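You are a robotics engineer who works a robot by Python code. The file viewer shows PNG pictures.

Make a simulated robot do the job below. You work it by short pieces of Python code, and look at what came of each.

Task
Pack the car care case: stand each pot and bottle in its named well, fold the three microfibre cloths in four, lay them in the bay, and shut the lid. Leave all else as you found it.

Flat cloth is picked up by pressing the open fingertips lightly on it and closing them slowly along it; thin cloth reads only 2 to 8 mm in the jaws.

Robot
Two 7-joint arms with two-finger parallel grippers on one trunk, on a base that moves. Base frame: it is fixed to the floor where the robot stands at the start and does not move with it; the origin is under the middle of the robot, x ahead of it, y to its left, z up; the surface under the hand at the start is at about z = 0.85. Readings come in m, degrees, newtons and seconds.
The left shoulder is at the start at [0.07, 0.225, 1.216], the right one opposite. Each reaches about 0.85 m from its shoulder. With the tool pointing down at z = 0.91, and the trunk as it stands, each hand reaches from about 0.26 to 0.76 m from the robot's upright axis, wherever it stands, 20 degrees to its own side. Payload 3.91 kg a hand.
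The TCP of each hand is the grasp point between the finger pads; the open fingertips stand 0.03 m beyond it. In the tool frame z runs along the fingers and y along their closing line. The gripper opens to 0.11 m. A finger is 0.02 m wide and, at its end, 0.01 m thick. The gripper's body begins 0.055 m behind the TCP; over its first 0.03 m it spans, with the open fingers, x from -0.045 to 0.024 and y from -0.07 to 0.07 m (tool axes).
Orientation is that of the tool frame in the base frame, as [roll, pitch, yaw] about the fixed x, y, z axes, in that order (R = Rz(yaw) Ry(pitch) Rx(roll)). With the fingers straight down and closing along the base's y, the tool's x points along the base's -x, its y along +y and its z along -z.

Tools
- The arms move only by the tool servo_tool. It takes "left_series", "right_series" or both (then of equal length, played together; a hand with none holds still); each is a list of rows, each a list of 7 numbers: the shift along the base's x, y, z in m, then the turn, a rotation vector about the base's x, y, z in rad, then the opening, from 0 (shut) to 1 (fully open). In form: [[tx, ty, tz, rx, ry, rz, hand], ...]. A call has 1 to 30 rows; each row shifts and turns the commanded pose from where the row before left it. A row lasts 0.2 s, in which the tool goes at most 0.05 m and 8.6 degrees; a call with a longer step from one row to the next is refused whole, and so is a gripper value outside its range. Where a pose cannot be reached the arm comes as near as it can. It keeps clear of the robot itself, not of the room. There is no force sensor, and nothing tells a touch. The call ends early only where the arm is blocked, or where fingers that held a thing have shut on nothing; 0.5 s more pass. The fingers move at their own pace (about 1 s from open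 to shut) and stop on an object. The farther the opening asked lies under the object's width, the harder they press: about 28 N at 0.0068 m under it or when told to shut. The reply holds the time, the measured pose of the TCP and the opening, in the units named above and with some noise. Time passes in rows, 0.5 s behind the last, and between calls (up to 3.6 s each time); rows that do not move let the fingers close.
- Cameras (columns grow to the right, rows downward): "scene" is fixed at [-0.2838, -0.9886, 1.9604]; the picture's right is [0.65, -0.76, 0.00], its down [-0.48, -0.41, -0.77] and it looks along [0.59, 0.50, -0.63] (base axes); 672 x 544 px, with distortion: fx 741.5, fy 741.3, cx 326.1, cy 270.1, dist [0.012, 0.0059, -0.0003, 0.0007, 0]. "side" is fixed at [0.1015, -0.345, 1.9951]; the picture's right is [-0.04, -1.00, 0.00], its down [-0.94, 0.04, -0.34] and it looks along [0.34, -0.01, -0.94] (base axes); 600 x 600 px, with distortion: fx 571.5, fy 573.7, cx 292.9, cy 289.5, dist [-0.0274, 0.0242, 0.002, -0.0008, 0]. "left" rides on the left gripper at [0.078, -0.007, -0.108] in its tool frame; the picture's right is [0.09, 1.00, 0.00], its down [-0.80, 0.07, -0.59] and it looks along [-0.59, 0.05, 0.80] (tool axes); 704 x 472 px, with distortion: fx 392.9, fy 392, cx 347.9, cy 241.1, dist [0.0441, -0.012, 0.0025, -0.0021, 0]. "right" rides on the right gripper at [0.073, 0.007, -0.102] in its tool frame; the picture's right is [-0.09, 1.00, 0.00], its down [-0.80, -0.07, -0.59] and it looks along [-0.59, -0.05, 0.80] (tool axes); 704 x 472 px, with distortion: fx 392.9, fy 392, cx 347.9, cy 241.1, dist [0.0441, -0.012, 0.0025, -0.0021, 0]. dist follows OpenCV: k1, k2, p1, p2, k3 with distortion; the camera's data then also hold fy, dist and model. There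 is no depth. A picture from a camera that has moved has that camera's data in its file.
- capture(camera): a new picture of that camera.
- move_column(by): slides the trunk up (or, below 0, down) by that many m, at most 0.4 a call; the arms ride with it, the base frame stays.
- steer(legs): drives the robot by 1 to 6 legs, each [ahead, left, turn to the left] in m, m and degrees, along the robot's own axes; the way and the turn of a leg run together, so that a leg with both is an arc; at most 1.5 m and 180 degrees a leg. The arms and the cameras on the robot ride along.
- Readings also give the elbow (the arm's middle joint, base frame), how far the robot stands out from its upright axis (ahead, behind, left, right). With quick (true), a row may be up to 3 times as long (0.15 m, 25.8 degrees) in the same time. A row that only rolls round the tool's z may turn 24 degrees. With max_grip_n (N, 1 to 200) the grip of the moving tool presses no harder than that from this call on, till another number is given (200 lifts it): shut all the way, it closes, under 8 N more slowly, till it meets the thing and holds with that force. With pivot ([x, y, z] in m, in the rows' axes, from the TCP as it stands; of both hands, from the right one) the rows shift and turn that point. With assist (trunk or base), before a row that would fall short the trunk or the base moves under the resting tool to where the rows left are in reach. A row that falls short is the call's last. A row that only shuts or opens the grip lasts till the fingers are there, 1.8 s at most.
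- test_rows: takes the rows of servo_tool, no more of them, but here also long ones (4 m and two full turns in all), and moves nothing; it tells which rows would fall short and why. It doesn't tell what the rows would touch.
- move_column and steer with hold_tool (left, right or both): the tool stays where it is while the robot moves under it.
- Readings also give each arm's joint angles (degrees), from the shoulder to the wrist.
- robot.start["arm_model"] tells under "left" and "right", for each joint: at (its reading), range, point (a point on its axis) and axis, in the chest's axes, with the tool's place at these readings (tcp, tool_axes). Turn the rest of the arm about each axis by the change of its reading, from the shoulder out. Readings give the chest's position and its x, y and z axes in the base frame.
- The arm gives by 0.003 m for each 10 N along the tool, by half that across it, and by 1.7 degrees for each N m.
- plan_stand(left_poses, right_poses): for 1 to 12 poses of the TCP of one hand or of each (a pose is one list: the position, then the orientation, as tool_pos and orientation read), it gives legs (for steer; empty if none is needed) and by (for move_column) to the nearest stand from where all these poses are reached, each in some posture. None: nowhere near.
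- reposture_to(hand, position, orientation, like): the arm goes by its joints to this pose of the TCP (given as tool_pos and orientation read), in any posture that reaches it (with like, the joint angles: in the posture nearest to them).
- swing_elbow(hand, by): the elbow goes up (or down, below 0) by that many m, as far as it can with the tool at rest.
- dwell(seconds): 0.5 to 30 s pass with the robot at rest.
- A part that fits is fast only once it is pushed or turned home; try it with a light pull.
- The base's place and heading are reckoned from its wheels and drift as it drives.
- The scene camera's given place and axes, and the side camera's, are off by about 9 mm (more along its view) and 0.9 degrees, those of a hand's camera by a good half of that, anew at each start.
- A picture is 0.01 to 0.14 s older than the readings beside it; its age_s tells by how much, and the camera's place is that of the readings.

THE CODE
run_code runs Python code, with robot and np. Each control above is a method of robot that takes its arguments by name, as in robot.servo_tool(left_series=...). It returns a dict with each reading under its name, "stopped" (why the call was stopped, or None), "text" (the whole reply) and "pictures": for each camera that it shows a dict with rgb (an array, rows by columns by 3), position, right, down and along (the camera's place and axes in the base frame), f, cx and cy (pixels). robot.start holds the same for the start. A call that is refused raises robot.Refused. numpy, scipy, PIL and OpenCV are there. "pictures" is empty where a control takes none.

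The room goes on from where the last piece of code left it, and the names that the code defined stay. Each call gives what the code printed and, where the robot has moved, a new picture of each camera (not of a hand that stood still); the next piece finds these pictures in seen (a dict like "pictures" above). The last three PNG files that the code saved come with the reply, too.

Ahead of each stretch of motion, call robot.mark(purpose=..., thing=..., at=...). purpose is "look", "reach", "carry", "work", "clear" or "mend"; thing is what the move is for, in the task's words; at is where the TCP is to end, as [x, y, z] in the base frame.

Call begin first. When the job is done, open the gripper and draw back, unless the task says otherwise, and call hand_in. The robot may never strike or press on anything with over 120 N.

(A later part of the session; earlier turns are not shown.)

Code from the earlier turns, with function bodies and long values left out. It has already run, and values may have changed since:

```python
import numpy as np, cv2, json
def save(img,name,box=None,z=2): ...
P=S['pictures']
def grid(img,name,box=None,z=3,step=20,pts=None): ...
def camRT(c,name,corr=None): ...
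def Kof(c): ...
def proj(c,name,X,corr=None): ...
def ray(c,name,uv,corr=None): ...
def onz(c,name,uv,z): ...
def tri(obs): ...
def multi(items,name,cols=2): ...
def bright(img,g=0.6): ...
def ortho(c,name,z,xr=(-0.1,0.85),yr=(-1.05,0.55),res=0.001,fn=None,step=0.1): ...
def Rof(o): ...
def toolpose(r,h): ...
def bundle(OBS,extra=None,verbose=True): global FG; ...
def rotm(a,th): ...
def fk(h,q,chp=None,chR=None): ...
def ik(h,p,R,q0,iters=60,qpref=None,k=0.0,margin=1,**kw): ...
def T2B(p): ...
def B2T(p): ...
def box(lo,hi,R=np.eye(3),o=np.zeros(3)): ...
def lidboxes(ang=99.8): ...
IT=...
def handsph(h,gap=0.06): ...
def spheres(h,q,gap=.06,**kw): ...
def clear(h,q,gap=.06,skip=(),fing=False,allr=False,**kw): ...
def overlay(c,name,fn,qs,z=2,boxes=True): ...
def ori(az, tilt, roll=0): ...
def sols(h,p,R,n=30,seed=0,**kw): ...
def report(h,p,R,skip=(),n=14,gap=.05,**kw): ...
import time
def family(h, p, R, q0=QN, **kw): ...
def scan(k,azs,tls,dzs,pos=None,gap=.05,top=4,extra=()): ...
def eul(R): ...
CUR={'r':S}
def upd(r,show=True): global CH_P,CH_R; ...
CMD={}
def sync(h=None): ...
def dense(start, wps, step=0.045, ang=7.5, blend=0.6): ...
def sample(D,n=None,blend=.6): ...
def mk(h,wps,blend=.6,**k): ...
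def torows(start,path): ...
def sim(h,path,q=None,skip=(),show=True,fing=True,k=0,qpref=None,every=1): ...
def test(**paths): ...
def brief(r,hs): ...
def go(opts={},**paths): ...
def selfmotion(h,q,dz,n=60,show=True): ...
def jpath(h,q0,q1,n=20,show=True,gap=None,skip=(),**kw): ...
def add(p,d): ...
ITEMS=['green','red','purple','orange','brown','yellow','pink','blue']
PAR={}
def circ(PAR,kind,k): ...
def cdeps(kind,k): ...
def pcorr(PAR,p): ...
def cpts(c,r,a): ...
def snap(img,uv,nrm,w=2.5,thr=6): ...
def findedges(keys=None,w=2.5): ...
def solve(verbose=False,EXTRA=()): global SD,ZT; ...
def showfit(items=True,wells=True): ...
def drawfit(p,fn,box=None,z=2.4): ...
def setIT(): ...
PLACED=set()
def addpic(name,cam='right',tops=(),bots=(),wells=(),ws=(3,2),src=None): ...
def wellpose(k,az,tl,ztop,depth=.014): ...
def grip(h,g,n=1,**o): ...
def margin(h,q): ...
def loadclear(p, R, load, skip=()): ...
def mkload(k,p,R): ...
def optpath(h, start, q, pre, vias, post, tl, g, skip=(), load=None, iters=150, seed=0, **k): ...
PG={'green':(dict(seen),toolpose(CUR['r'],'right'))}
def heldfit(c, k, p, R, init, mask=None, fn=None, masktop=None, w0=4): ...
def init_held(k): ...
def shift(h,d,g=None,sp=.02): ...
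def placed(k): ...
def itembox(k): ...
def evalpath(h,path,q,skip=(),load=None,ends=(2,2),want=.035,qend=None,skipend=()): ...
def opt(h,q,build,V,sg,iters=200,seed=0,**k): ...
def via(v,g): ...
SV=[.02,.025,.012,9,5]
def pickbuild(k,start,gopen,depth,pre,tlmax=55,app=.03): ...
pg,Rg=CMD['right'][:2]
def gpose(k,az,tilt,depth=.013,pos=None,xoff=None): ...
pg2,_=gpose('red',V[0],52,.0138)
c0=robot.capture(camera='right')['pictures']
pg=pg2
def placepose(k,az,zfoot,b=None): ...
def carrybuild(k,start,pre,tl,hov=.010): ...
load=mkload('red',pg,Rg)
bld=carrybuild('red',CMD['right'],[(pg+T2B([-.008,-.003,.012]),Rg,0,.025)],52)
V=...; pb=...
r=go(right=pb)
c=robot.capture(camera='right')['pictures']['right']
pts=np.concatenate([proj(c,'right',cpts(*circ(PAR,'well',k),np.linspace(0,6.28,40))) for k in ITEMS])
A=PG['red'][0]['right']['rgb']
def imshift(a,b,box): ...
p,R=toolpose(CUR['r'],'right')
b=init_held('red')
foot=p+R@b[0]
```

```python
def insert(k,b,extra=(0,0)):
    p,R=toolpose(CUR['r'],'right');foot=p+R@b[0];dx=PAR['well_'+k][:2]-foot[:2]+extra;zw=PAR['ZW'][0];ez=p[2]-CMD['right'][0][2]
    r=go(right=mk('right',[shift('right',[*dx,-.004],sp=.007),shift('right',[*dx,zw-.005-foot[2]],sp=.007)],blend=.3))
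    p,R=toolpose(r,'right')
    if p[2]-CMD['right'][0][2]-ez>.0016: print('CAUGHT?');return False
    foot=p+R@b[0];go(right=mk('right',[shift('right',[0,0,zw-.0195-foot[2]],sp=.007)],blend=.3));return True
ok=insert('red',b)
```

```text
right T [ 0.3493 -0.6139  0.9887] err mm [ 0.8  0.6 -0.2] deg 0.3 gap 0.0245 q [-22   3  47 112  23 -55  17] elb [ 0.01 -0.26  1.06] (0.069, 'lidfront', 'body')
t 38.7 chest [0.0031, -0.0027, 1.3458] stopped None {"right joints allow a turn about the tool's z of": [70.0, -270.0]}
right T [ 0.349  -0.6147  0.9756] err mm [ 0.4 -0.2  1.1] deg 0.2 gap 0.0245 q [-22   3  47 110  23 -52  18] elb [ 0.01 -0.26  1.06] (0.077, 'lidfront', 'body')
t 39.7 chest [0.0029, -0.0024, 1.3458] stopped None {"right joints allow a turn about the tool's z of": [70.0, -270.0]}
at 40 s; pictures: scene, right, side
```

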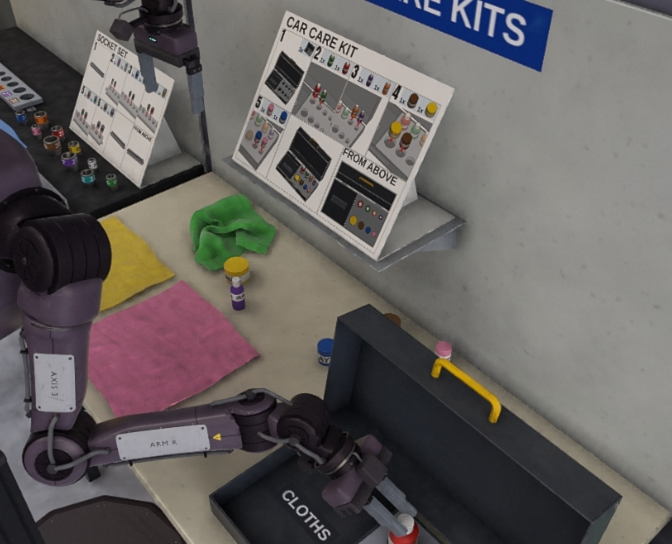

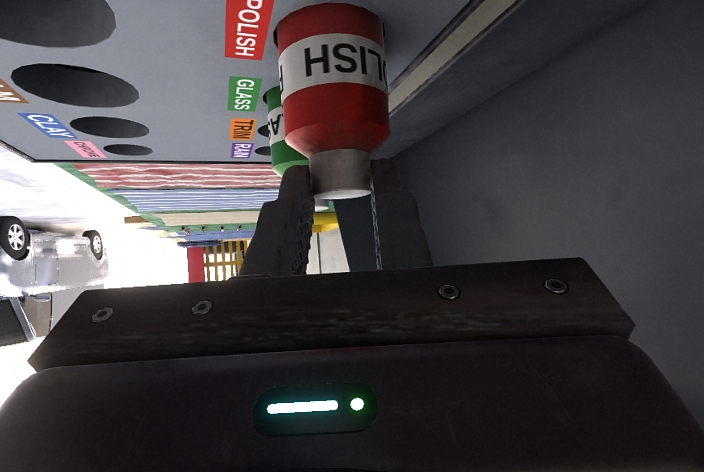

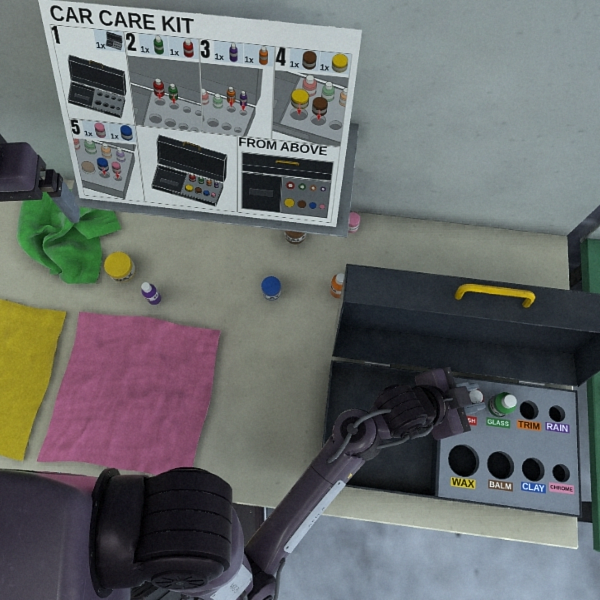

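```python
ZFW=.878;placed('red');placed('green')
def release(k,g,back=.03,up=.01):
    st=[CMD['right'][0],CMD['right'][1],g];return st,[(st[0]-st[1][:,2]*back+[0,0,up],st[1],g,.03)]
st,pre=release('red',.42)
def pickbuild(k,start,gopen,depth,pre,tlr=(20,55),app=.03):
    def b(V):
        tl=float(np.clip(V[1],*tlr));pg,Rg=gpose(k,V[0],tl,depth);t0=np.degrees(np.arccos(-start[1][2,2]))
        vs=[[*V[i:i+4],np.clip(V[i+4],min(tl,t0)-3,max(tl,t0)+3)] for i in range(2,len(V),5)]
        return sample(dense(start,list(pre)+[via(v,gopen) for v in vs]+[(pg-Rg[:,2]*app+[0,0,.006],Rg,gopen),(pg,Rg,gopen,.02)]))
    return b
bld=pickbuild('purple',st,.36,.0135,pre,(26,34))
pa,qe,V=opt('right',CUR['r']['right_joint angles'],bld,[20,30,.345,-.40,1.0,-55,42,.41,-.17,.99,-10,35],[5,3]+SV*2,iters=250,skipend=('purple','red'),ends=(3,4))
sim('right',pa,skip=('purple',),every=2);test(right=pa)
```

```text
V [22.606, 21.604, 0.343, -0.361, 0.987, -60.677, 22.335, 0.426, -0.138, 0.989, -1.649, 20.128] cost 12.3 (0.032, 'purple', 'finger') joint margin 7.6 q end [  1.   2. -28. 105.  21. -79.  -6.]
0 [ 0.348 -0.612  0.978] [-22   3  46 111  24 -53  17] elb [ 0.01 -0.26  1.06] (-0.001, 'red', 'finger') 
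2 [ 0.341 -0.566  1.   ] [-26   2  41 120  32 -61  13] elb [-0.01 -0.25  1.07] (0.027, 'red', 'finger') 
4 [ 0.341 -0.478  0.995] [-35  11  24 128  52 -76  11] elb [-0.03 -0.3   1.09] (0.058, 'lidL', 'body') 
6 [ 0.343 -0.389  0.989] [-39  29   8 133  62 -91  23] elb [-0.02 -0.38  1.13] (0.034, 'lidL', 'body') 
8 [ 0.357 -0.322  0.987] [-36  34  -3 136  57 -93  27] elb [ 0.01 -0.4   1.13] (0.057, 'lidL', 'finger') 
10 [ 0.378 -0.265  0.988] [-30  35 -11 136  51 -91  25] elb [ 0.03 -0.4   1.12] (0.082, 'lidL', 'finger') 
12 [ 0.4   -0.209  0.988] [-22  32 -18 135  44 -90  19] elb [ 0.05 -0.38  1.1 ] (0.104, 'lidL', 'body') 
14 [ 0.421 -0.151  0.988] [-15  26 -23 131  37 -90  10] elb [ 0.07 -0.34  1.08] (0.109, 'table', 'finger') 
16 [ 0.451 -0.076  0.984] [ -6  17 -28 123  30 -88   3] elb [ 0.11 -0.29  1.06] (0.104, 'shelf', 'body') 
18 [ 0.482 -0.001  0.975] [  0   7 -30 112  24 -84  -4] elb [ 0.13 -0.23  1.05] (0.078, 'shelf', 'body') 
20 [0.496 0.013 0.948] [  1   3 -28 105  21 -79  -6] elb [ 0.13 -0.21  1.05] (0.055, 'yellow', 'finger') 
21 [0.497 0.013 0.946] [  1   2 -28 105  21 -79  -6] elb [ 0.13 -0.21  1.05] (0.052, 'yellow', 'finger') 
test: every row is in reach
at 40 s; pictures: scene, side
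```

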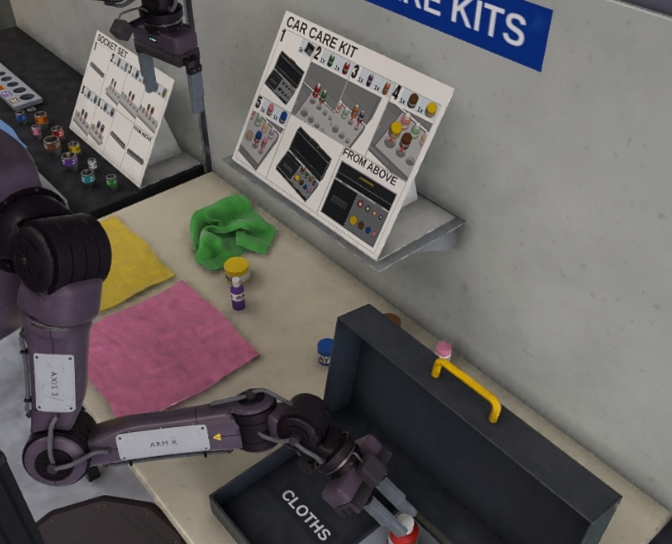

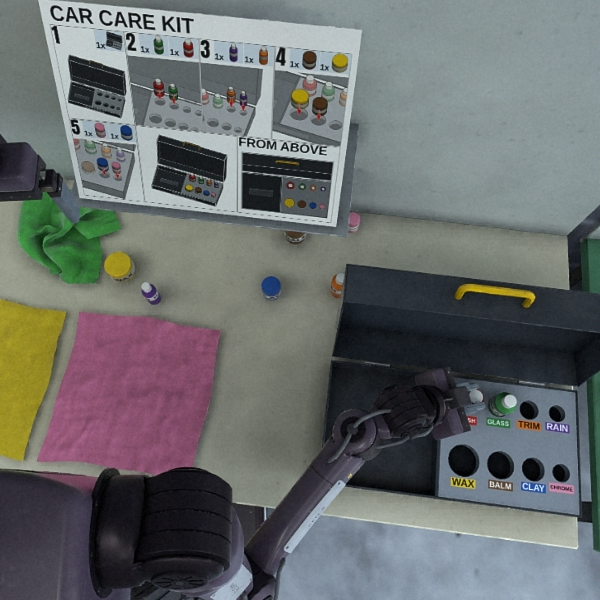

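```python
def letgo(k,name,st,pre):
    robot.mark(purpose='clear',thing=name,at=pre[0][0].tolist());go(right=[list(st)])
NAME={'green':'green GLASS bottle','red':'red POLISH bottle','purple':'purple RAIN bottle','orange':'orange TRIM bottle','brown':'brown BALM pot','yellow':'yellow WAX pot','pink':'pink CHROME pot','blue':'blue CLAY pot'}
letgo('red',NAME['red'],st,pre)
robot.mark(purpose='reach',thing=NAME['purple'],at=pa[-1][0].tolist())
r=go(right=pa)
c0=robot.capture(camera='right')['pictures']
addpic('r10',tops=['purple','yellow'],bots=['purple','yellow'],src=c0,ws=(3,2));drawfit('r10','a.png',(250,0,600,240),4)
p,R=toolpose(r,'right');print('cap in tool',(PAR['purple']-p)@R,PAR['purple'],PAR['rad_purple'])
```

```text
right T [ 0.3491 -0.6143  0.9746] err mm [0.5 0.2 0.1] deg 0.2 gap 0.0465 q [-22   3  47 110  23 -52  18] elb [ 0.01 -0.26  1.06] (0.06, 'red', 'body')
t 40.7 chest [0.003, -0.0024, 1.3458] stopped None {"right joints allow a turn about the tool's z of": [70.0, -270.0]}
right T [0.4972 0.014  0.9466] err mm [0.5 0.5 1. ] deg 0.1 gap 0.0403 q [  1   4 -28 106  16 -79   0] elb [ 0.13 -0.22  1.05] (0.069, 'purple', 'body')
t 46.3 chest [0.0041, -0.0006, 1.3453] stopped None {"right joints allow a turn about the tool's z of": [80.0, -340.0]}
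cap in tool [ 0.0017 -0.0004  0.0199] [ 0.4998 -0.0671  0.928 ] [0.0082 0.0142]
at 46 s; pictures: scene, right, side, a.png
```

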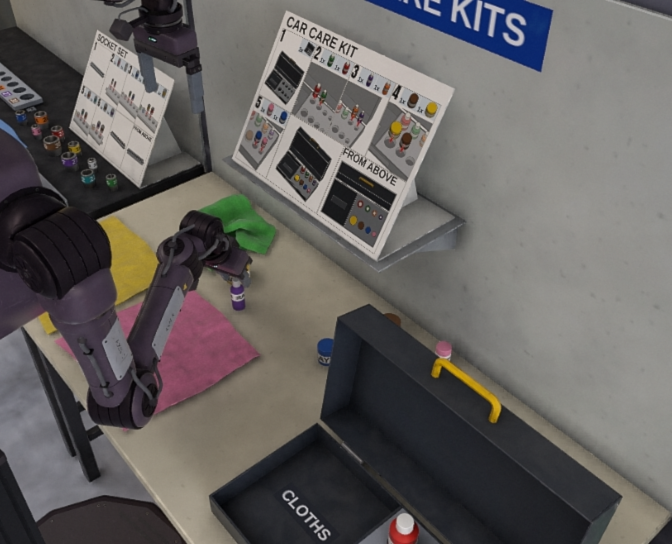

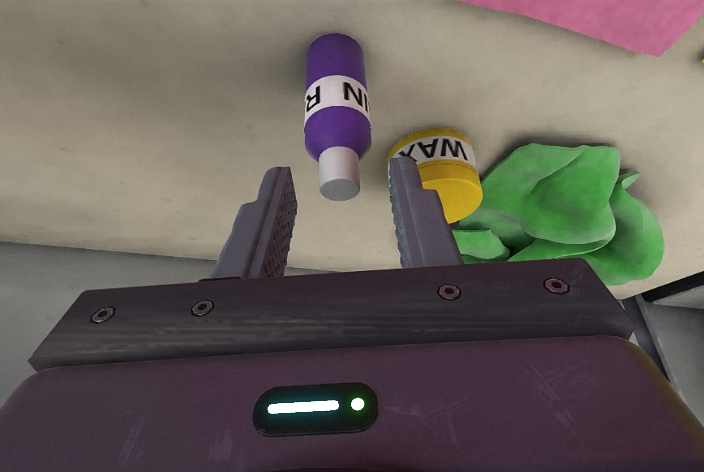

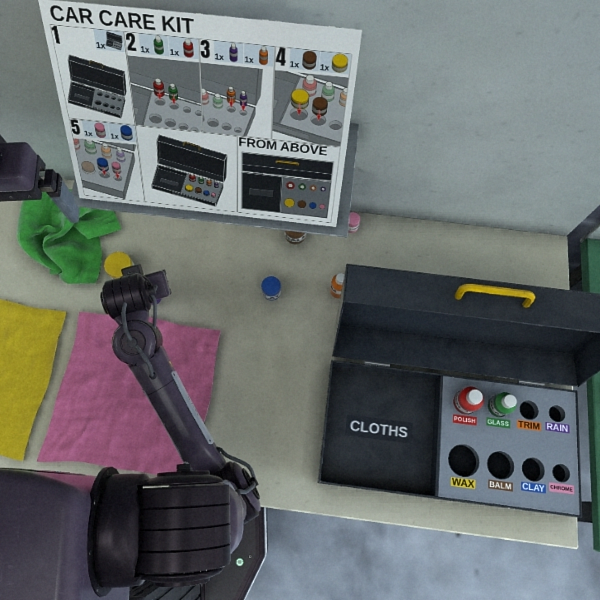

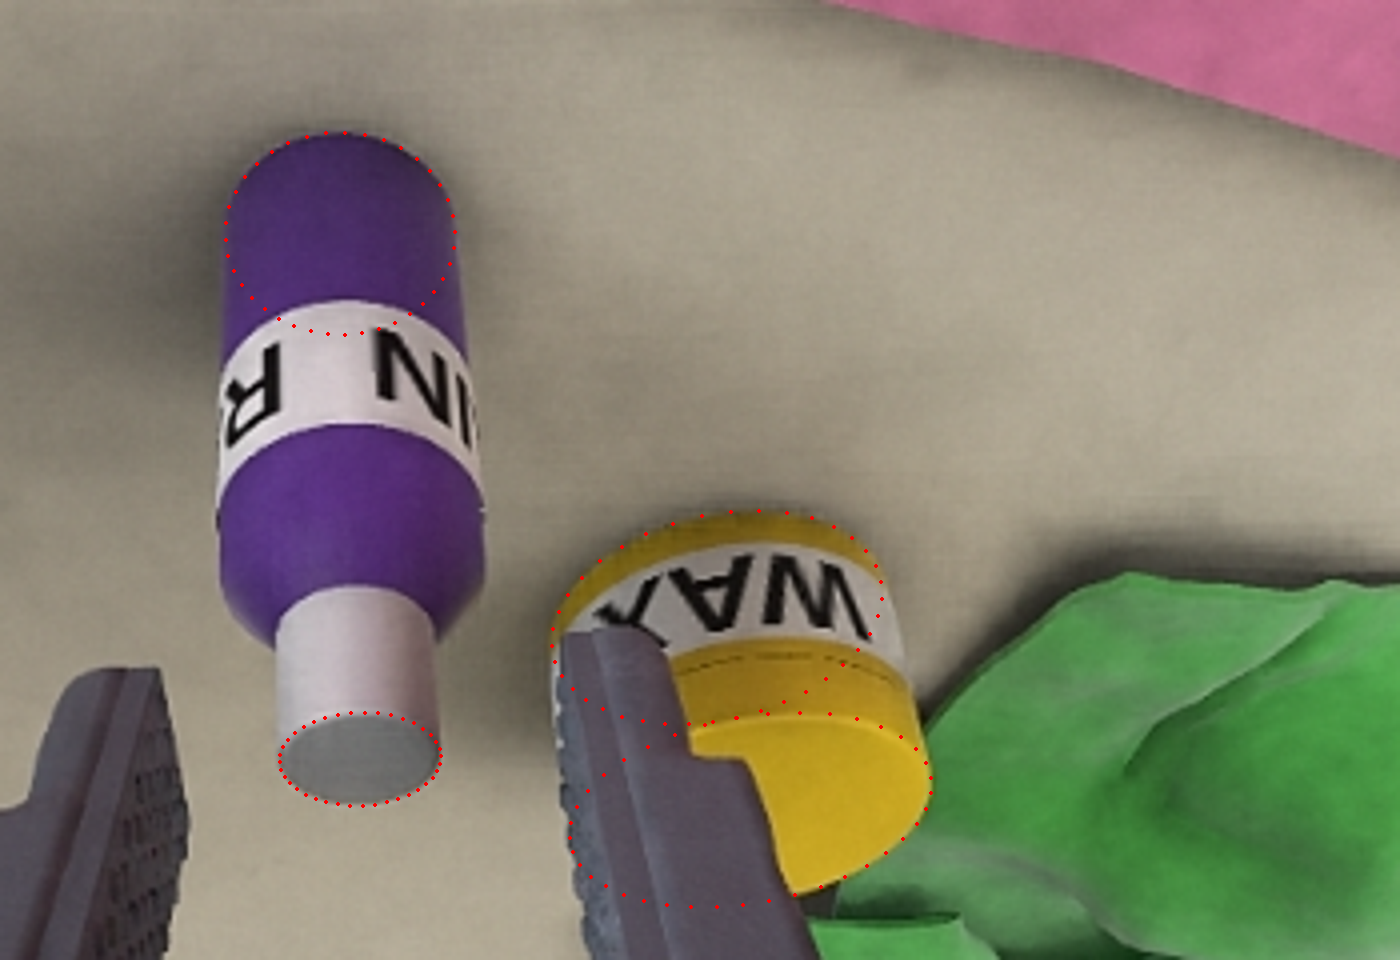

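```python
def take(k,f=22):
    r=grip('right',0,max_grip_n=f);PG[k]=(robot.capture(camera='right')['pictures'],toolpose(r,'right'))
    return CMD['right'][0],CMD['right'][1],mkload(k,*CMD['right'][:2]),float(np.degrees(np.arccos(-CMD['right'][1][2,2])))
pg,Rg,load,tl=take('purple')
bld=carrybuild('purple',CMD['right'],[(pg+T2B([-.005,-.003,.02]),Rg,0,.025)],tl)
pb,qe,V=opt('right',CUR['r']['right_joint angles'],bld,[-65,.42,-.19,.995,-20,.335,-.40,1.02,-65,.29,-.68,1.025,-70],[6]+SV[:4]*3,iters=250,skip=('purple',),load=load,ends=(3,3))
sim('right',pb,skip=('purple',),every=2);test(right=pb)
```

```text
right T [0.4971 0.0143 0.9464] err mm [0.4 0.9 0.8] deg 0.3 gap 0.0155 q [  1   4 -28 106  16 -79   0] elb [ 0.13 -0.22  1.05] (0.069, 'purple', 'body')
t 47.9 chest [0.0042, -0.0006, 1.3453] stopped None {"right joints allow a turn about the tool's z of": [80.0, -340.0]}
V [-65.868, 0.443, -0.208, 1.005, -16.712, 0.323, -0.448, 1.017, -69.668, 0.274, -0.698, 1.065, -78.973] cost 14.2 (0.034, 'bayL', 'load') joint margin 6.9 q end [ 21.  37.  73.  60.  30. -73. -35.]
0 [0.496 0.012 0.949] [  1   4 -27 106  15 -79  -1] elb [ 0.13 -0.22  1.05] (0.059, 'yellow', 'finger') 
2 [ 0.483 -0.03   0.973] [ -2  10 -27 115  20 -84   3] elb [ 0.12 -0.25  1.05] (0.084, 'shelf', 'body') 
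4 [ 0.464 -0.113  0.988] [ -8  20 -23 124  28 -87  10] elb [ 0.1  -0.31  1.06] (0.1, 'shelf', 'body') 
6 [ 0.444 -0.195  1.002] [-16  25 -15 131  35 -90  15] elb [ 0.07 -0.34  1.08] (0.099, 'shelf', 'body') 
8 [ 0.414 -0.266  1.008] [-26  29  -6 135  42 -91  19] elb [ 0.04 -0.37  1.1 ] (0.063, 'lidL', 'body') 
10 [ 0.38  -0.334  1.011] [-34  27   5 137  48 -92  20] elb [ 0.   -0.37  1.11] (0.036, 'lidL', 'finger') 
12 [ 0.346 -0.402  1.015] [-38  23  17 136  53 -94  18] elb [-0.02 -0.35  1.12] (0.035, 'lidL', 'body') 
14 [ 0.318 -0.477  1.023] [-34  16  31 131  56 -97   8] elb [-0.02 -0.32  1.1 ] (0.067, 'lidfront', 'body') 
16 [ 0.301 -0.563  1.039] [-22  14  47 121  55 -99  -9] elb [ 0.03 -0.31  1.07] (0.065, 'red', 'finger') 
18 [ 0.284 -0.65   1.055] [-12  20  60 107  52 -99 -20] elb [ 0.08 -0.33  1.07] (0.072, 'red', 'finger') 
20 [ 0.297 -0.728  1.05 ] [  3  27  67  89  46 -91 -29] elb [ 0.15 -0.36  1.09] (0.066, 'green', 'finger') 
22 [ 0.344 -0.789  1.019] [ 18  35  72  66  34 -77 -34] elb [ 0.22 -0.38  1.13] (0.043, 'lidfront', 'body') 
24 [ 0.353 -0.801  1.004] [ 21  37  73  60  30 -73 -35] elb [ 0.22 -0.39  1.14] (0.038, 'lidfront', 'body') 
test: every row is in reach
at 48 s; pictures: scene, right, side
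```

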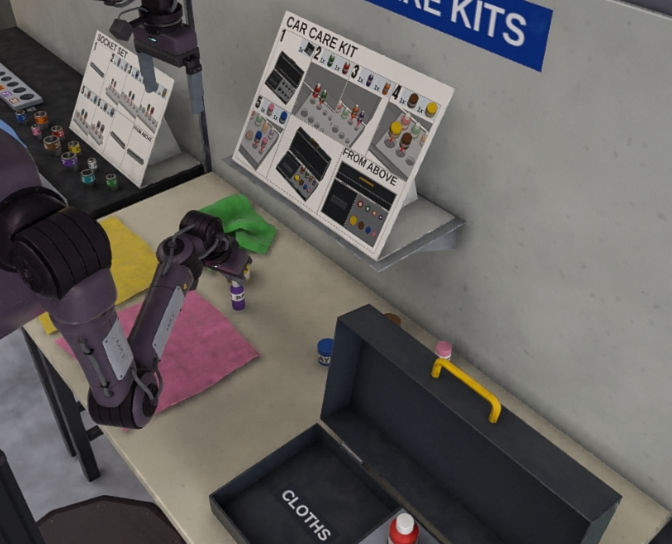

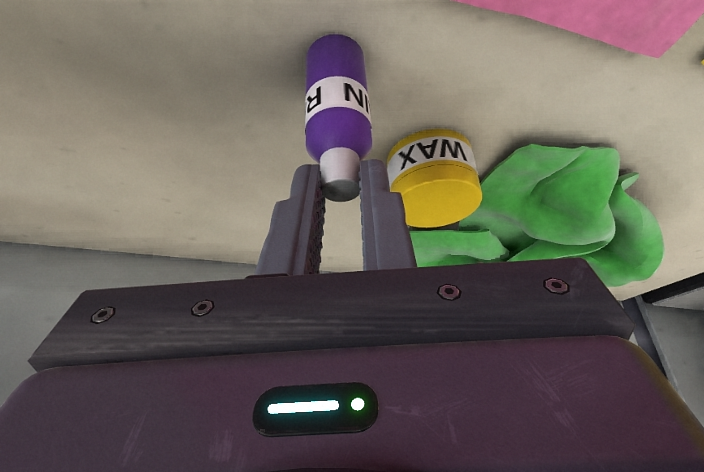

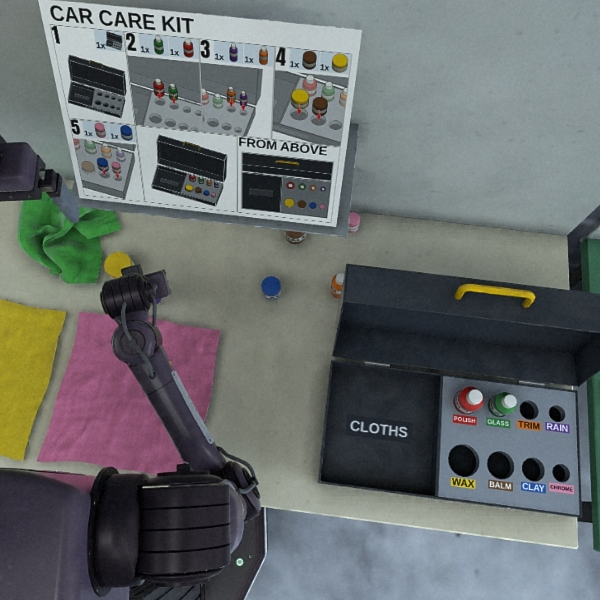

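```python
def carry(k,pb):
    robot.mark(purpose='carry',thing=NAME[k],at=(pb[-1][0]-[0,0,.029]).tolist())
    r=go(right=pb);c=robot.capture(camera='right')['pictures']['right']
    p,R=toolpose(r,'right');b=heldfit(c,k,p,R,init_held(k));print('foot',p+R@b[0],'well',PAR['well_'+k])
    pts=np.concatenate([proj(c,'right',cpts(*circ(PAR,'well',kk),np.linspace(0,6.28,40))) for kk in ITEMS if kk not in PLACED])
    grid(bright(c['rgb'],.7),'a.png',(20,0,480,230),3.6,0,pts);return b
b=carry('purple',pb)
```

```text
right T [ 0.353  -0.8018  1.0038] err mm [ 0.2 -0.6 -0.2] deg 0.1 gap 0.0155 q [  9  37  75  65  -6 -76   3] elb [ 0.18 -0.4   1.12] (0.04, 'lidfront', 'body')
t 54.1 chest [0.0035, -0.0039, 1.3458] stopped None {"right joints allow a turn about the tool's z of": [360.0, -280.0]}
held shift mm [ 0.19  0.48  0.74  0.54 -0.24] tilt from upright 0.43 n [38, 44]
foot [ 0.2172 -0.8564  0.9065] well [ 0.2166 -0.8556  0.0156]
at 54 s; pictures: scene, right, side, a.png
```

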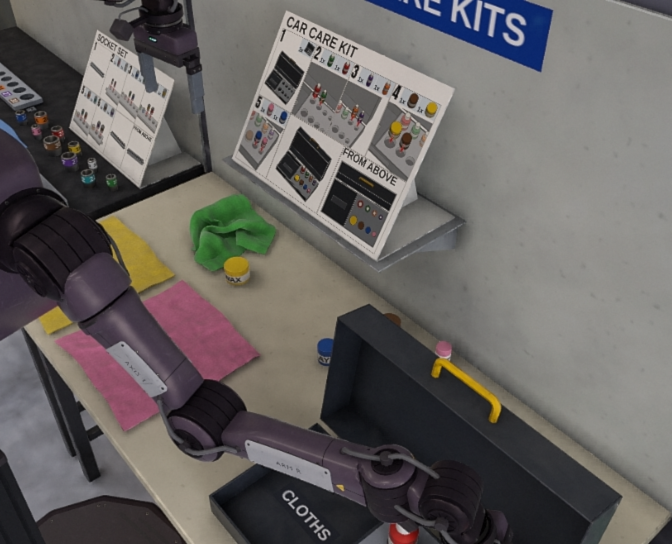

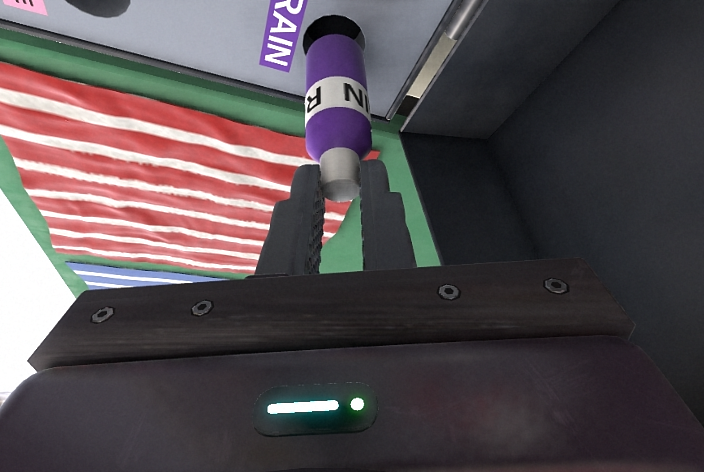

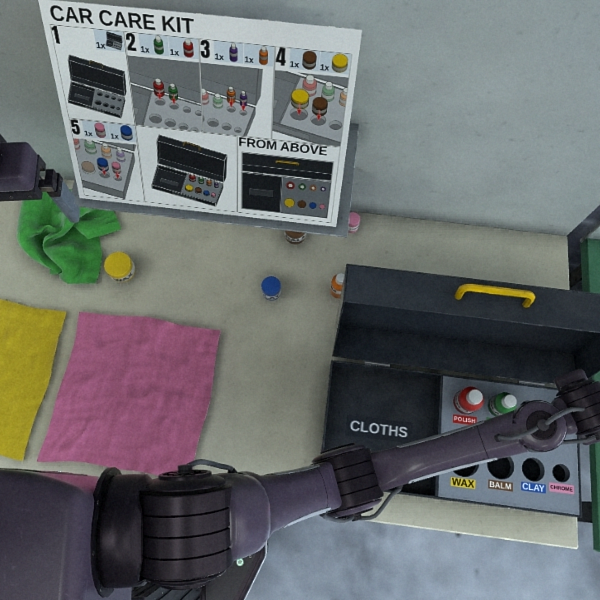

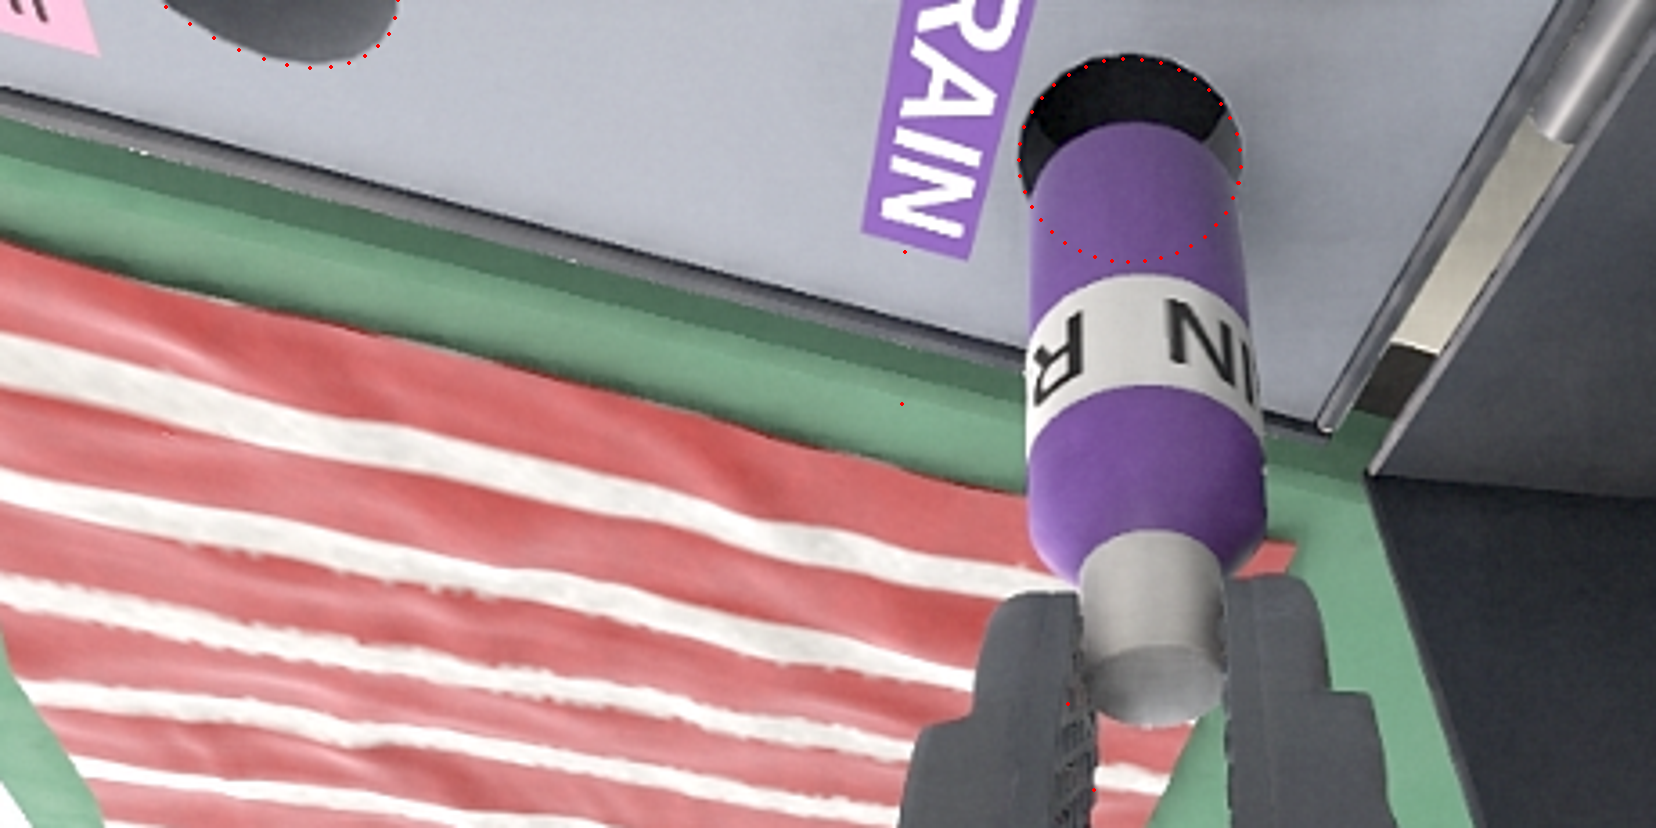

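```python
addpic('r11',wells=[('purple',lambda x,y:y<50),'pink'],ws=(2.5,1.5));print(PAR['well_purple'],PAR['ZW'],PAR['pic_r11'])
def insert(k,b,extra=(0,0)):
    p,R=toolpose(CUR['r'],'right');foot=p+R@b[0];dx=PAR['well_'+k][:2]-foot[:2]+extra;zw=PAR['ZW'][0];ez=p[2]-CMD['right'][0][2];print('dx',dx)
    r=go(right=mk('right',[shift('right',[*dx,-.004],sp=.007),shift('right',[*dx,zw-.005-foot[2]],sp=.007)],blend=.3))
    p,R=toolpose(r,'right')
    if p[2]-CMD['right'][0][2]-ez>.0016: print('CAUGHT?');return False
    foot=p+R@b[0];go(right=mk('right',[shift('right',[0,0,.8778-foot[2]],sp=.007)],blend=.3));return True
ok=insert('purple',b)
```

```text
[ 0.2166 -0.8553  0.0156] [0.897] [ 0.      0.0002  0.     -0.0004 -0.0001  0.0001]
dx [-0.0006  0.0011]
right T [ 0.3525 -0.8     0.9905] err mm [0.5 0.2 1. ] deg 0.2 gap 0.0155 q [  8  36  75  64  -5 -75   3] elb [ 0.18 -0.39  1.12] (0.045, 'lidfront', 'body')
t 55.8 chest [0.0034, -0.004, 1.3458] stopped None {"right joints allow a turn about the tool's z of": [360.0, -280.0]}
right T [ 0.3518 -0.7998  0.9751] err mm [-0.1  0.5  1. ] deg 0.2 gap 0.0155 q [  8  36  75  62  -5 -73   3] elb [ 0.18 -0.39  1.12] (0.053, 'lidfront', 'body')
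t 56.9 chest [0.0034, -0.0039, 1.3458] stopped None {"right joints allow a turn about the tool's z of": [360.0, -290.0]}
at 57 s; pictures: scene, right, side
```

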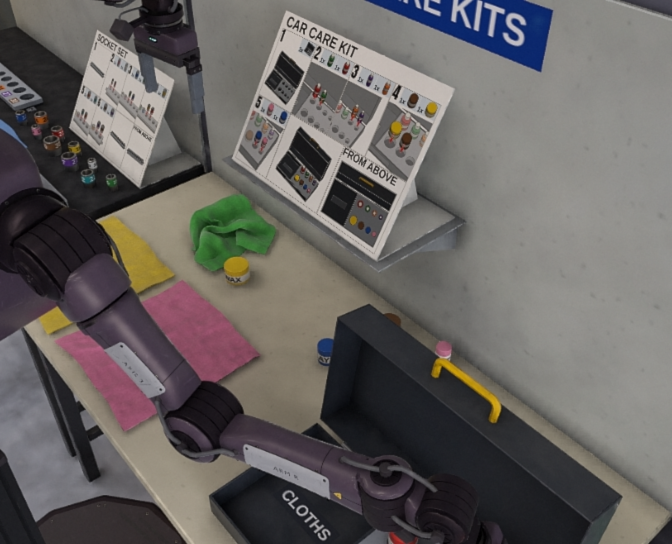

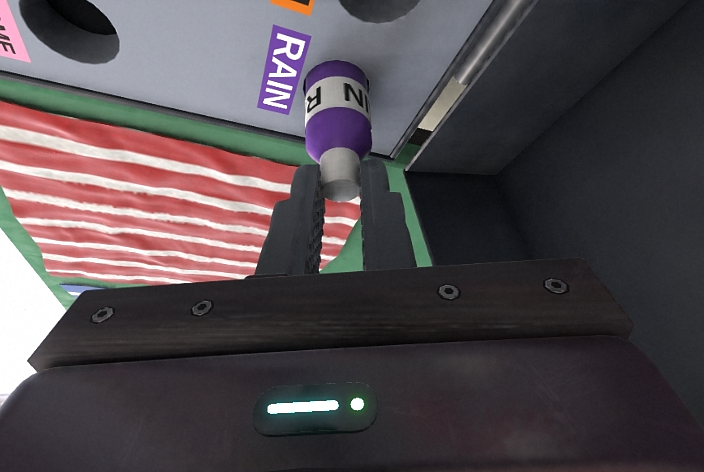

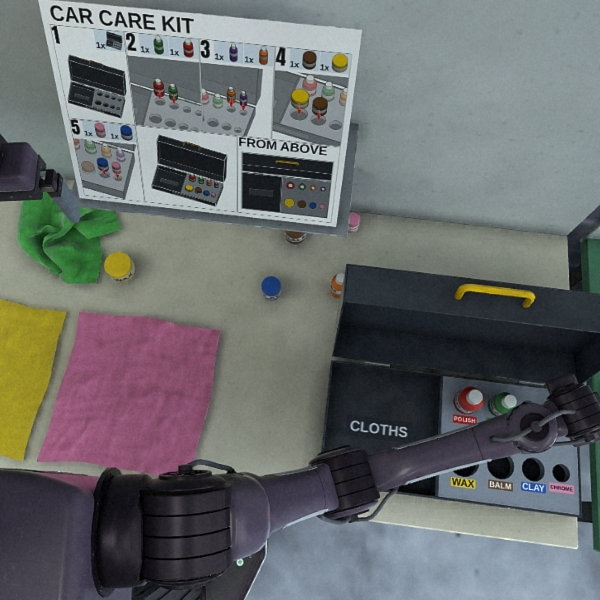

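```python
placed('purple')
st,pre=release('purple',.36,.025,.02)
def pickbuild(k,start,gopen,depth,pre,tlr=(20,55),app=.03,up=.006):
    def b(V):
        tl=float(np.clip(V[1],*tlr));pg,Rg=gpose(k,V[0],tl,depth);t0=np.degrees(np.arccos(-start[1][2,2]))
        vs=[[*V[i:i+4],np.clip(V[i+4],min(tl,t0)-5,max(tl,t0)+5)] for i in range(2,len(V),5)]
        return sample(dense(start,list(pre)+[via(v,gopen) for v in vs]+[(pg-Rg[:,2]*app+[0,0,up],Rg,gopen),(pg,Rg,gopen,.02)]))
    return b
bld=pickbuild('orange',st,.36,.0138,pre,(40,54),app=.022,up=0)
t0=time.time()
pa,qe,V=opt('right',CUR['r']['right_joint angles'],bld,[-78,50,.32,-.6,1.02,-70,28,.35,-.31,.98,-65,38,.46,-.26,.975,-65,48,.55,-.295,.97,-75,50],[5,3]+SV*4,iters=450,skipend=('purple','orange'),ends=(3,4))
print(time.time()-t0);sim('right',pa,skip=('orange',),every=1);test(right=pa)
```

```text
V [-77.212, 52.252, 0.306, -0.624, 1.041, -88.81, 27.875, 0.348, -0.276, 0.97, -76.079, 25.128, 0.479, -0.288, 0.983, -56.466, 37.116, 0.488, -0.283, 0.931, -61.898, 48.543] cost 22.9 (0.023, 'blue', 'cam') joint margin 8.9 q end [  21.   44.  -40.   86.   -2. -100.  115.]
16.210564851760864
0 [ 0.352 -0.799  0.978] [  8  36  75  62  -5 -73   3] elb [ 0.18 -0.39  1.12] (0.002, 'purple', 'finger') 
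1 [ 0.349 -0.794  0.996] [  8  35  75  66  -5 -76   3] elb [ 0.18 -0.39  1.11] (0.012, 'purple', 'finger') 
2 [ 0.344 -0.773  1.016] [  7  31  74  75  -4 -81   5] elb [ 0.17 -0.38  1.1 ] (0.034, 'purple', 'finger') 
3 [ 0.334 -0.735  1.025] [  3  25  71  87   1 -85  10] elb [ 0.15 -0.35  1.08] (0.039, 'green', 'finger') 
4 [ 0.323 -0.693  1.031] [ -3  20  67  97   6 -90  17] elb [ 0.12 -0.33  1.07] (0.04, 'green', 'finger') 
5 [ 0.314 -0.65   1.037] [-10  16  62 107  11 -94  25] elb [ 0.08 -0.32  1.06] (0.044, 'red', 'finger') 
6 [ 0.31  -0.608  1.037] [-16  14  57 115  14 -96  32] elb [ 0.05 -0.31  1.07] (0.044, 'red', 'finger') 
7 [ 0.313 -0.565  1.029] [-22  11  51 121  16 -97  37] elb [ 0.02 -0.3   1.07] (0.052, 'red', 'finger') 
8 [ 0.319 -0.522  1.021] [-27  10  44 126  16 -97  44] elb [ 0.   -0.3   1.08] (0.061, 'lidfront', 'body') 
9 [ 0.324 -0.479  1.012] [-32  12  36 130  17 -98  51] elb [-0.02 -0.31  1.09] (0.057, 'lidfront', 'body') 
10 [ 0.329 -0.435  1.003] [-37  15  28 133  17 -98  61] elb [-0.03 -0.33  1.1 ] (0.046, 'lidL', 'body') 
11 [ 0.334 -0.392  0.994] [-39  21  20 134  16 -99  71] elb [-0.03 -0.35  1.12] (0.036, 'lidL', 'body') 
12 [ 0.339 -0.349  0.985] [ -39   28   10  135   15 -101   82] elb [-0.02 -0.38  1.13] (0.039, 'lidL', 'body') 
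13 [ 0.346 -0.308  0.977] [ -34   34    1  134   13 -103   91] elb [ 0.01 -0.4   1.13] (0.063, 'lidL', 'finger') 
14 [ 0.365 -0.283  0.973] [ -27   37   -7  132   11 -104   96] elb [ 0.04 -0.4   1.12] (0.075, 'lidL', 'finger') 
15 [ 0.403 -0.281  0.976] [ -20   39  -10  128    7 -103   95] elb [ 0.07 -0.4   1.12] (0.065, 'lidL', 'finger') 
16 [ 0.444 -0.285  0.979] [ -13   41  -13  123    3 -100   93] elb [ 0.1  -0.41  1.12] (0.05, 'lidL', 'finger') 
17 [ 0.474 -0.286  0.972] [ -6  45 -20 117   0 -98  97] elb [ 0.14 -0.42  1.13] (0.046, 'lidL', 'finger') 
18 [ 0.487 -0.286  0.95 ] [  4  50 -35 111  -1 -98 109] elb [ 0.17 -0.43  1.14] (0.045, 'lidL', 'finger') 
19 [ 0.506 -0.296  0.94 ] [  13   49  -43  103   -2 -100  116] elb [ 0.2  -0.42  1.15] (0.035, 'lidL', 'finger') 
20 [ 0.536 -0.318  0.947] [  17   46  -41   95   -2 -102  115] elb [ 0.22 -0.4   1.14] (0.026, 'lidL', 'finger') 
21 [ 0.557 -0.338  0.95 ] [  21   44  -40   89   -2 -102  115] elb [ 0.23 -0.39  1.14] (0.027, 'shelf', 'j6') 
22 [ 0.562 -0.349  0.944] [  21   44  -40   87   -2 -100  115] elb [ 0.23 -0.39  1.14] (0.025, 'blue', 'cam') 
23 [ 0.563 -0.351  0.943] [  21   44  -40   86   -2 -100  115] elb [ 0.23 -0.39  1.14] (0.023, 'blue', 'cam') 
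test: every row is in reach
at 57 s; pictures: scene, side
```

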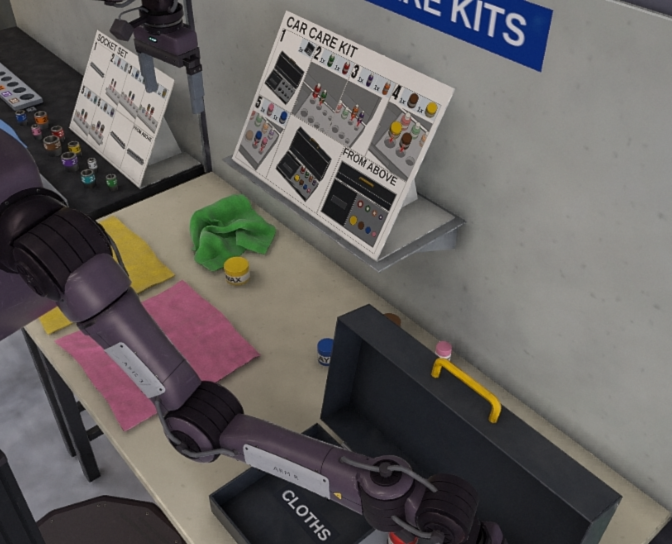

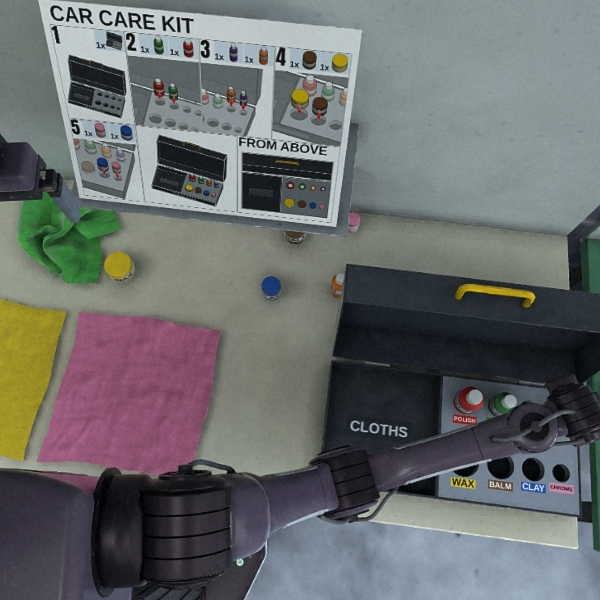

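```python
letgo('purple',NAME['purple'],st,pre)
pa=mk('right',pre+[via([.306,-.624,1.041,-82,27],.36),via([.345,-.285,.975,-74,27],.36),via([.455,-.28,.968,-62,39],.36)])
print(evalpath('right',pa,CUR['r']['right_joint angles'],skipend=('purple',),ends=(3,0))[1:]);test(right=pa)
robot.mark(purpose='reach',thing=NAME['orange'],at=gpose('orange',-77,52,.0138)[0].tolist())
r=go(right=pa)
```

```text
right T [ 0.352  -0.8002  0.9756] err mm [0.  0.1 1.5] deg 0.2 gap 0.0394 q [  8  36  75  62  -5 -73   3] elb [ 0.18 -0.39  1.12] (0.052, 'lidfront', 'body')
t 57.8 chest [0.0034, -0.0039, 1.3458] stopped None {"right joints allow a turn about the tool's z of": [360.0, -290.0]}
((0.038, 'green', 'finger'), 7.6, array([  -7.0314,   44.987 ,  -21.2082,  118.8255,   -2.6093, -100.7061,  104.5373]))
test: every row is in reach
right T [ 0.4552 -0.2797  0.9685] err mm [0.3 0.3 0.5] deg 0.4 gap 0.0394 q [  -8   44  -20  120   -4 -101  105] elb [ 0.13 -0.41  1.13] (0.073, 'lidL', 'body')
t 62.5 chest [0.0037, -0.0021, 1.3458] stopped None {"right joints allow a turn about the tool's z of": [100.0, -90.0]}
at 63 s; pictures: scene, right, side
```

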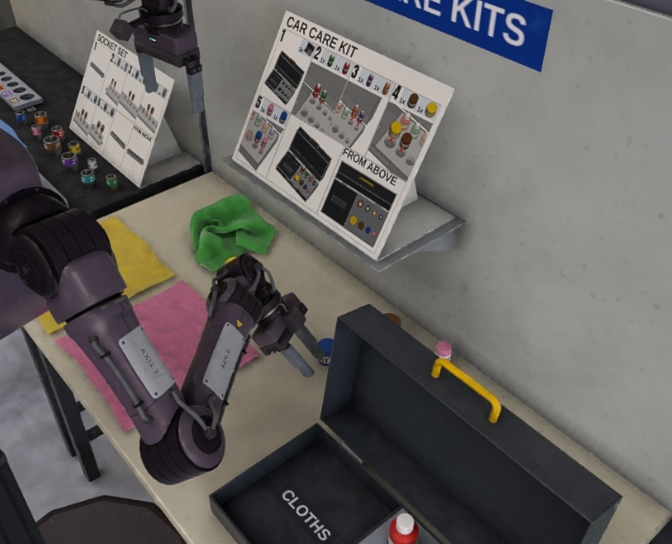

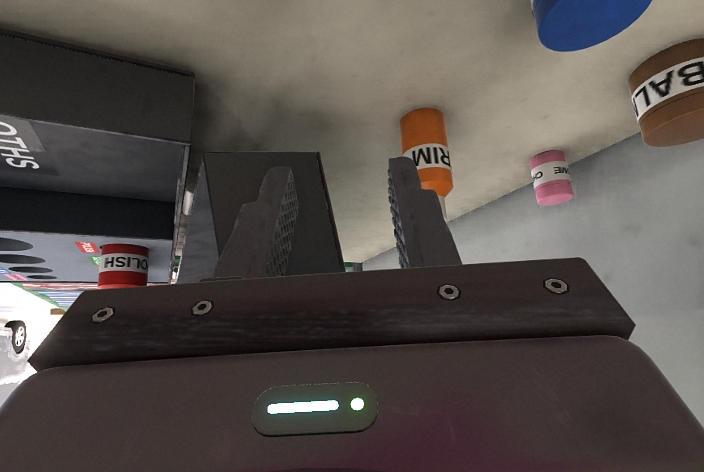

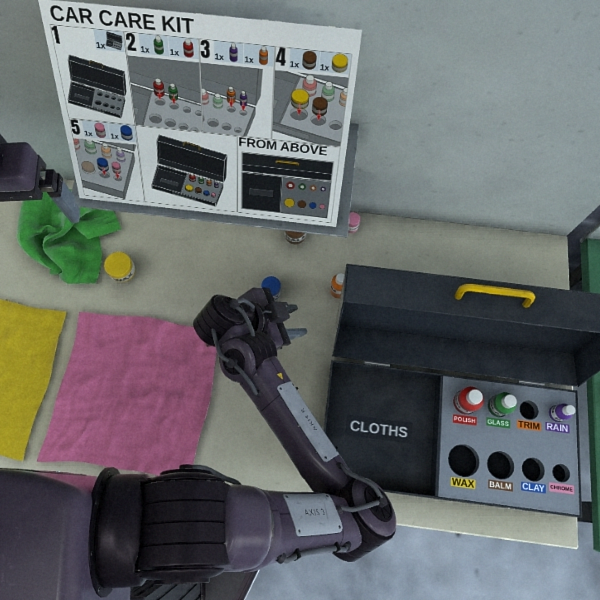

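```python
addpic('r12',tops=['pink','brown','blue'],bots=['orange','pink','brown'],ws=(3,2));drawfit('r12','a.png',(380,0,704,230),4.5)
for k in['orange','pink','brown']:print(k,PAR[k],SD[k],PAR['rad_'+k])
bld=pickbuild('orange',CMD['right'],.36,.0138,[],(45,52),app=.02,up=0)
pa,qe,V=opt('right',CUR['r']['right_joint angles'],bld,[-77,51,.52,-.3,.952,-72,50],[4,2]+[.01,.01,.008,4,3],iters=150,skipend=('orange',),ends=(0,4))
sim('right',pa,skip=('orange',),every=1);test(right=pa);print(clear('right',qe,.04,('orange',),True,True)[:6])
```

```text
orange [ 0.4981 -0.4583  0.9303] [0.0005 0.0004 0.0008] [0.0097 0.0162]
pink [ 0.6454 -0.4982  0.8928] [0.0006 0.0005 0.0005] [0.0147 0.0142]
brown [ 0.6335 -0.3731  0.8941] [0.0005 0.0004 0.0005] [0.0239 0.0234]
V [-80.519, 51.39, 0.525, -0.308, 0.934, -72.356, 52.85] cost 11.6 (0.025, 'blue', 'cam') joint margin 11.6 q end [  21.   42.  -36.   84.   -7. -101.  118.]
0 [ 0.459 -0.282  0.966] [  -6   45  -22  117   -4 -101  107] elb [ 0.14 -0.42  1.13] (0.051, 'lidL', 'finger') 
1 [ 0.479 -0.289  0.956] [   1   46  -28  111   -6 -102  112] elb [ 0.16 -0.41  1.13] (0.043, 'lidL', 'finger') 
2 [ 0.508 -0.302  0.944] [  11   46  -37  102   -7 -103  119] elb [ 0.2  -0.41  1.14] (0.031, 'lidL', 'finger') 
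3 [ 0.537 -0.319  0.943] [  18   44  -40   93   -8 -103  120] elb [ 0.22 -0.39  1.14] (0.027, 'lidL', 'finger') 
4 [ 0.558 -0.338  0.948] [  21   42  -37   87   -7 -103  119] elb [ 0.23 -0.38  1.13] (0.026, 'shelf', 'j6') 
5 [ 0.563 -0.35   0.944] [  21   42  -36   84   -7 -102  118] elb [ 0.23 -0.38  1.14] (0.027, 'blue', 'cam') 
6 [ 0.564 -0.352  0.943] [  21   42  -36   84   -7 -101  118] elb [ 0.23 -0.38  1.14] (0.025, 'blue', 'cam') 
test: every row is in reach
[(0.025, 'blue', 'cam'), (0.025, 'lidL', 'body'), (0.025, 'lidtop', 'body'), (0.03, 'shelf', 'j6'), (0.045, 'sheet', 'j6'), (0.051, 'lidfront', 'fore')]
at 63 s; pictures: scene, side, a.png
```

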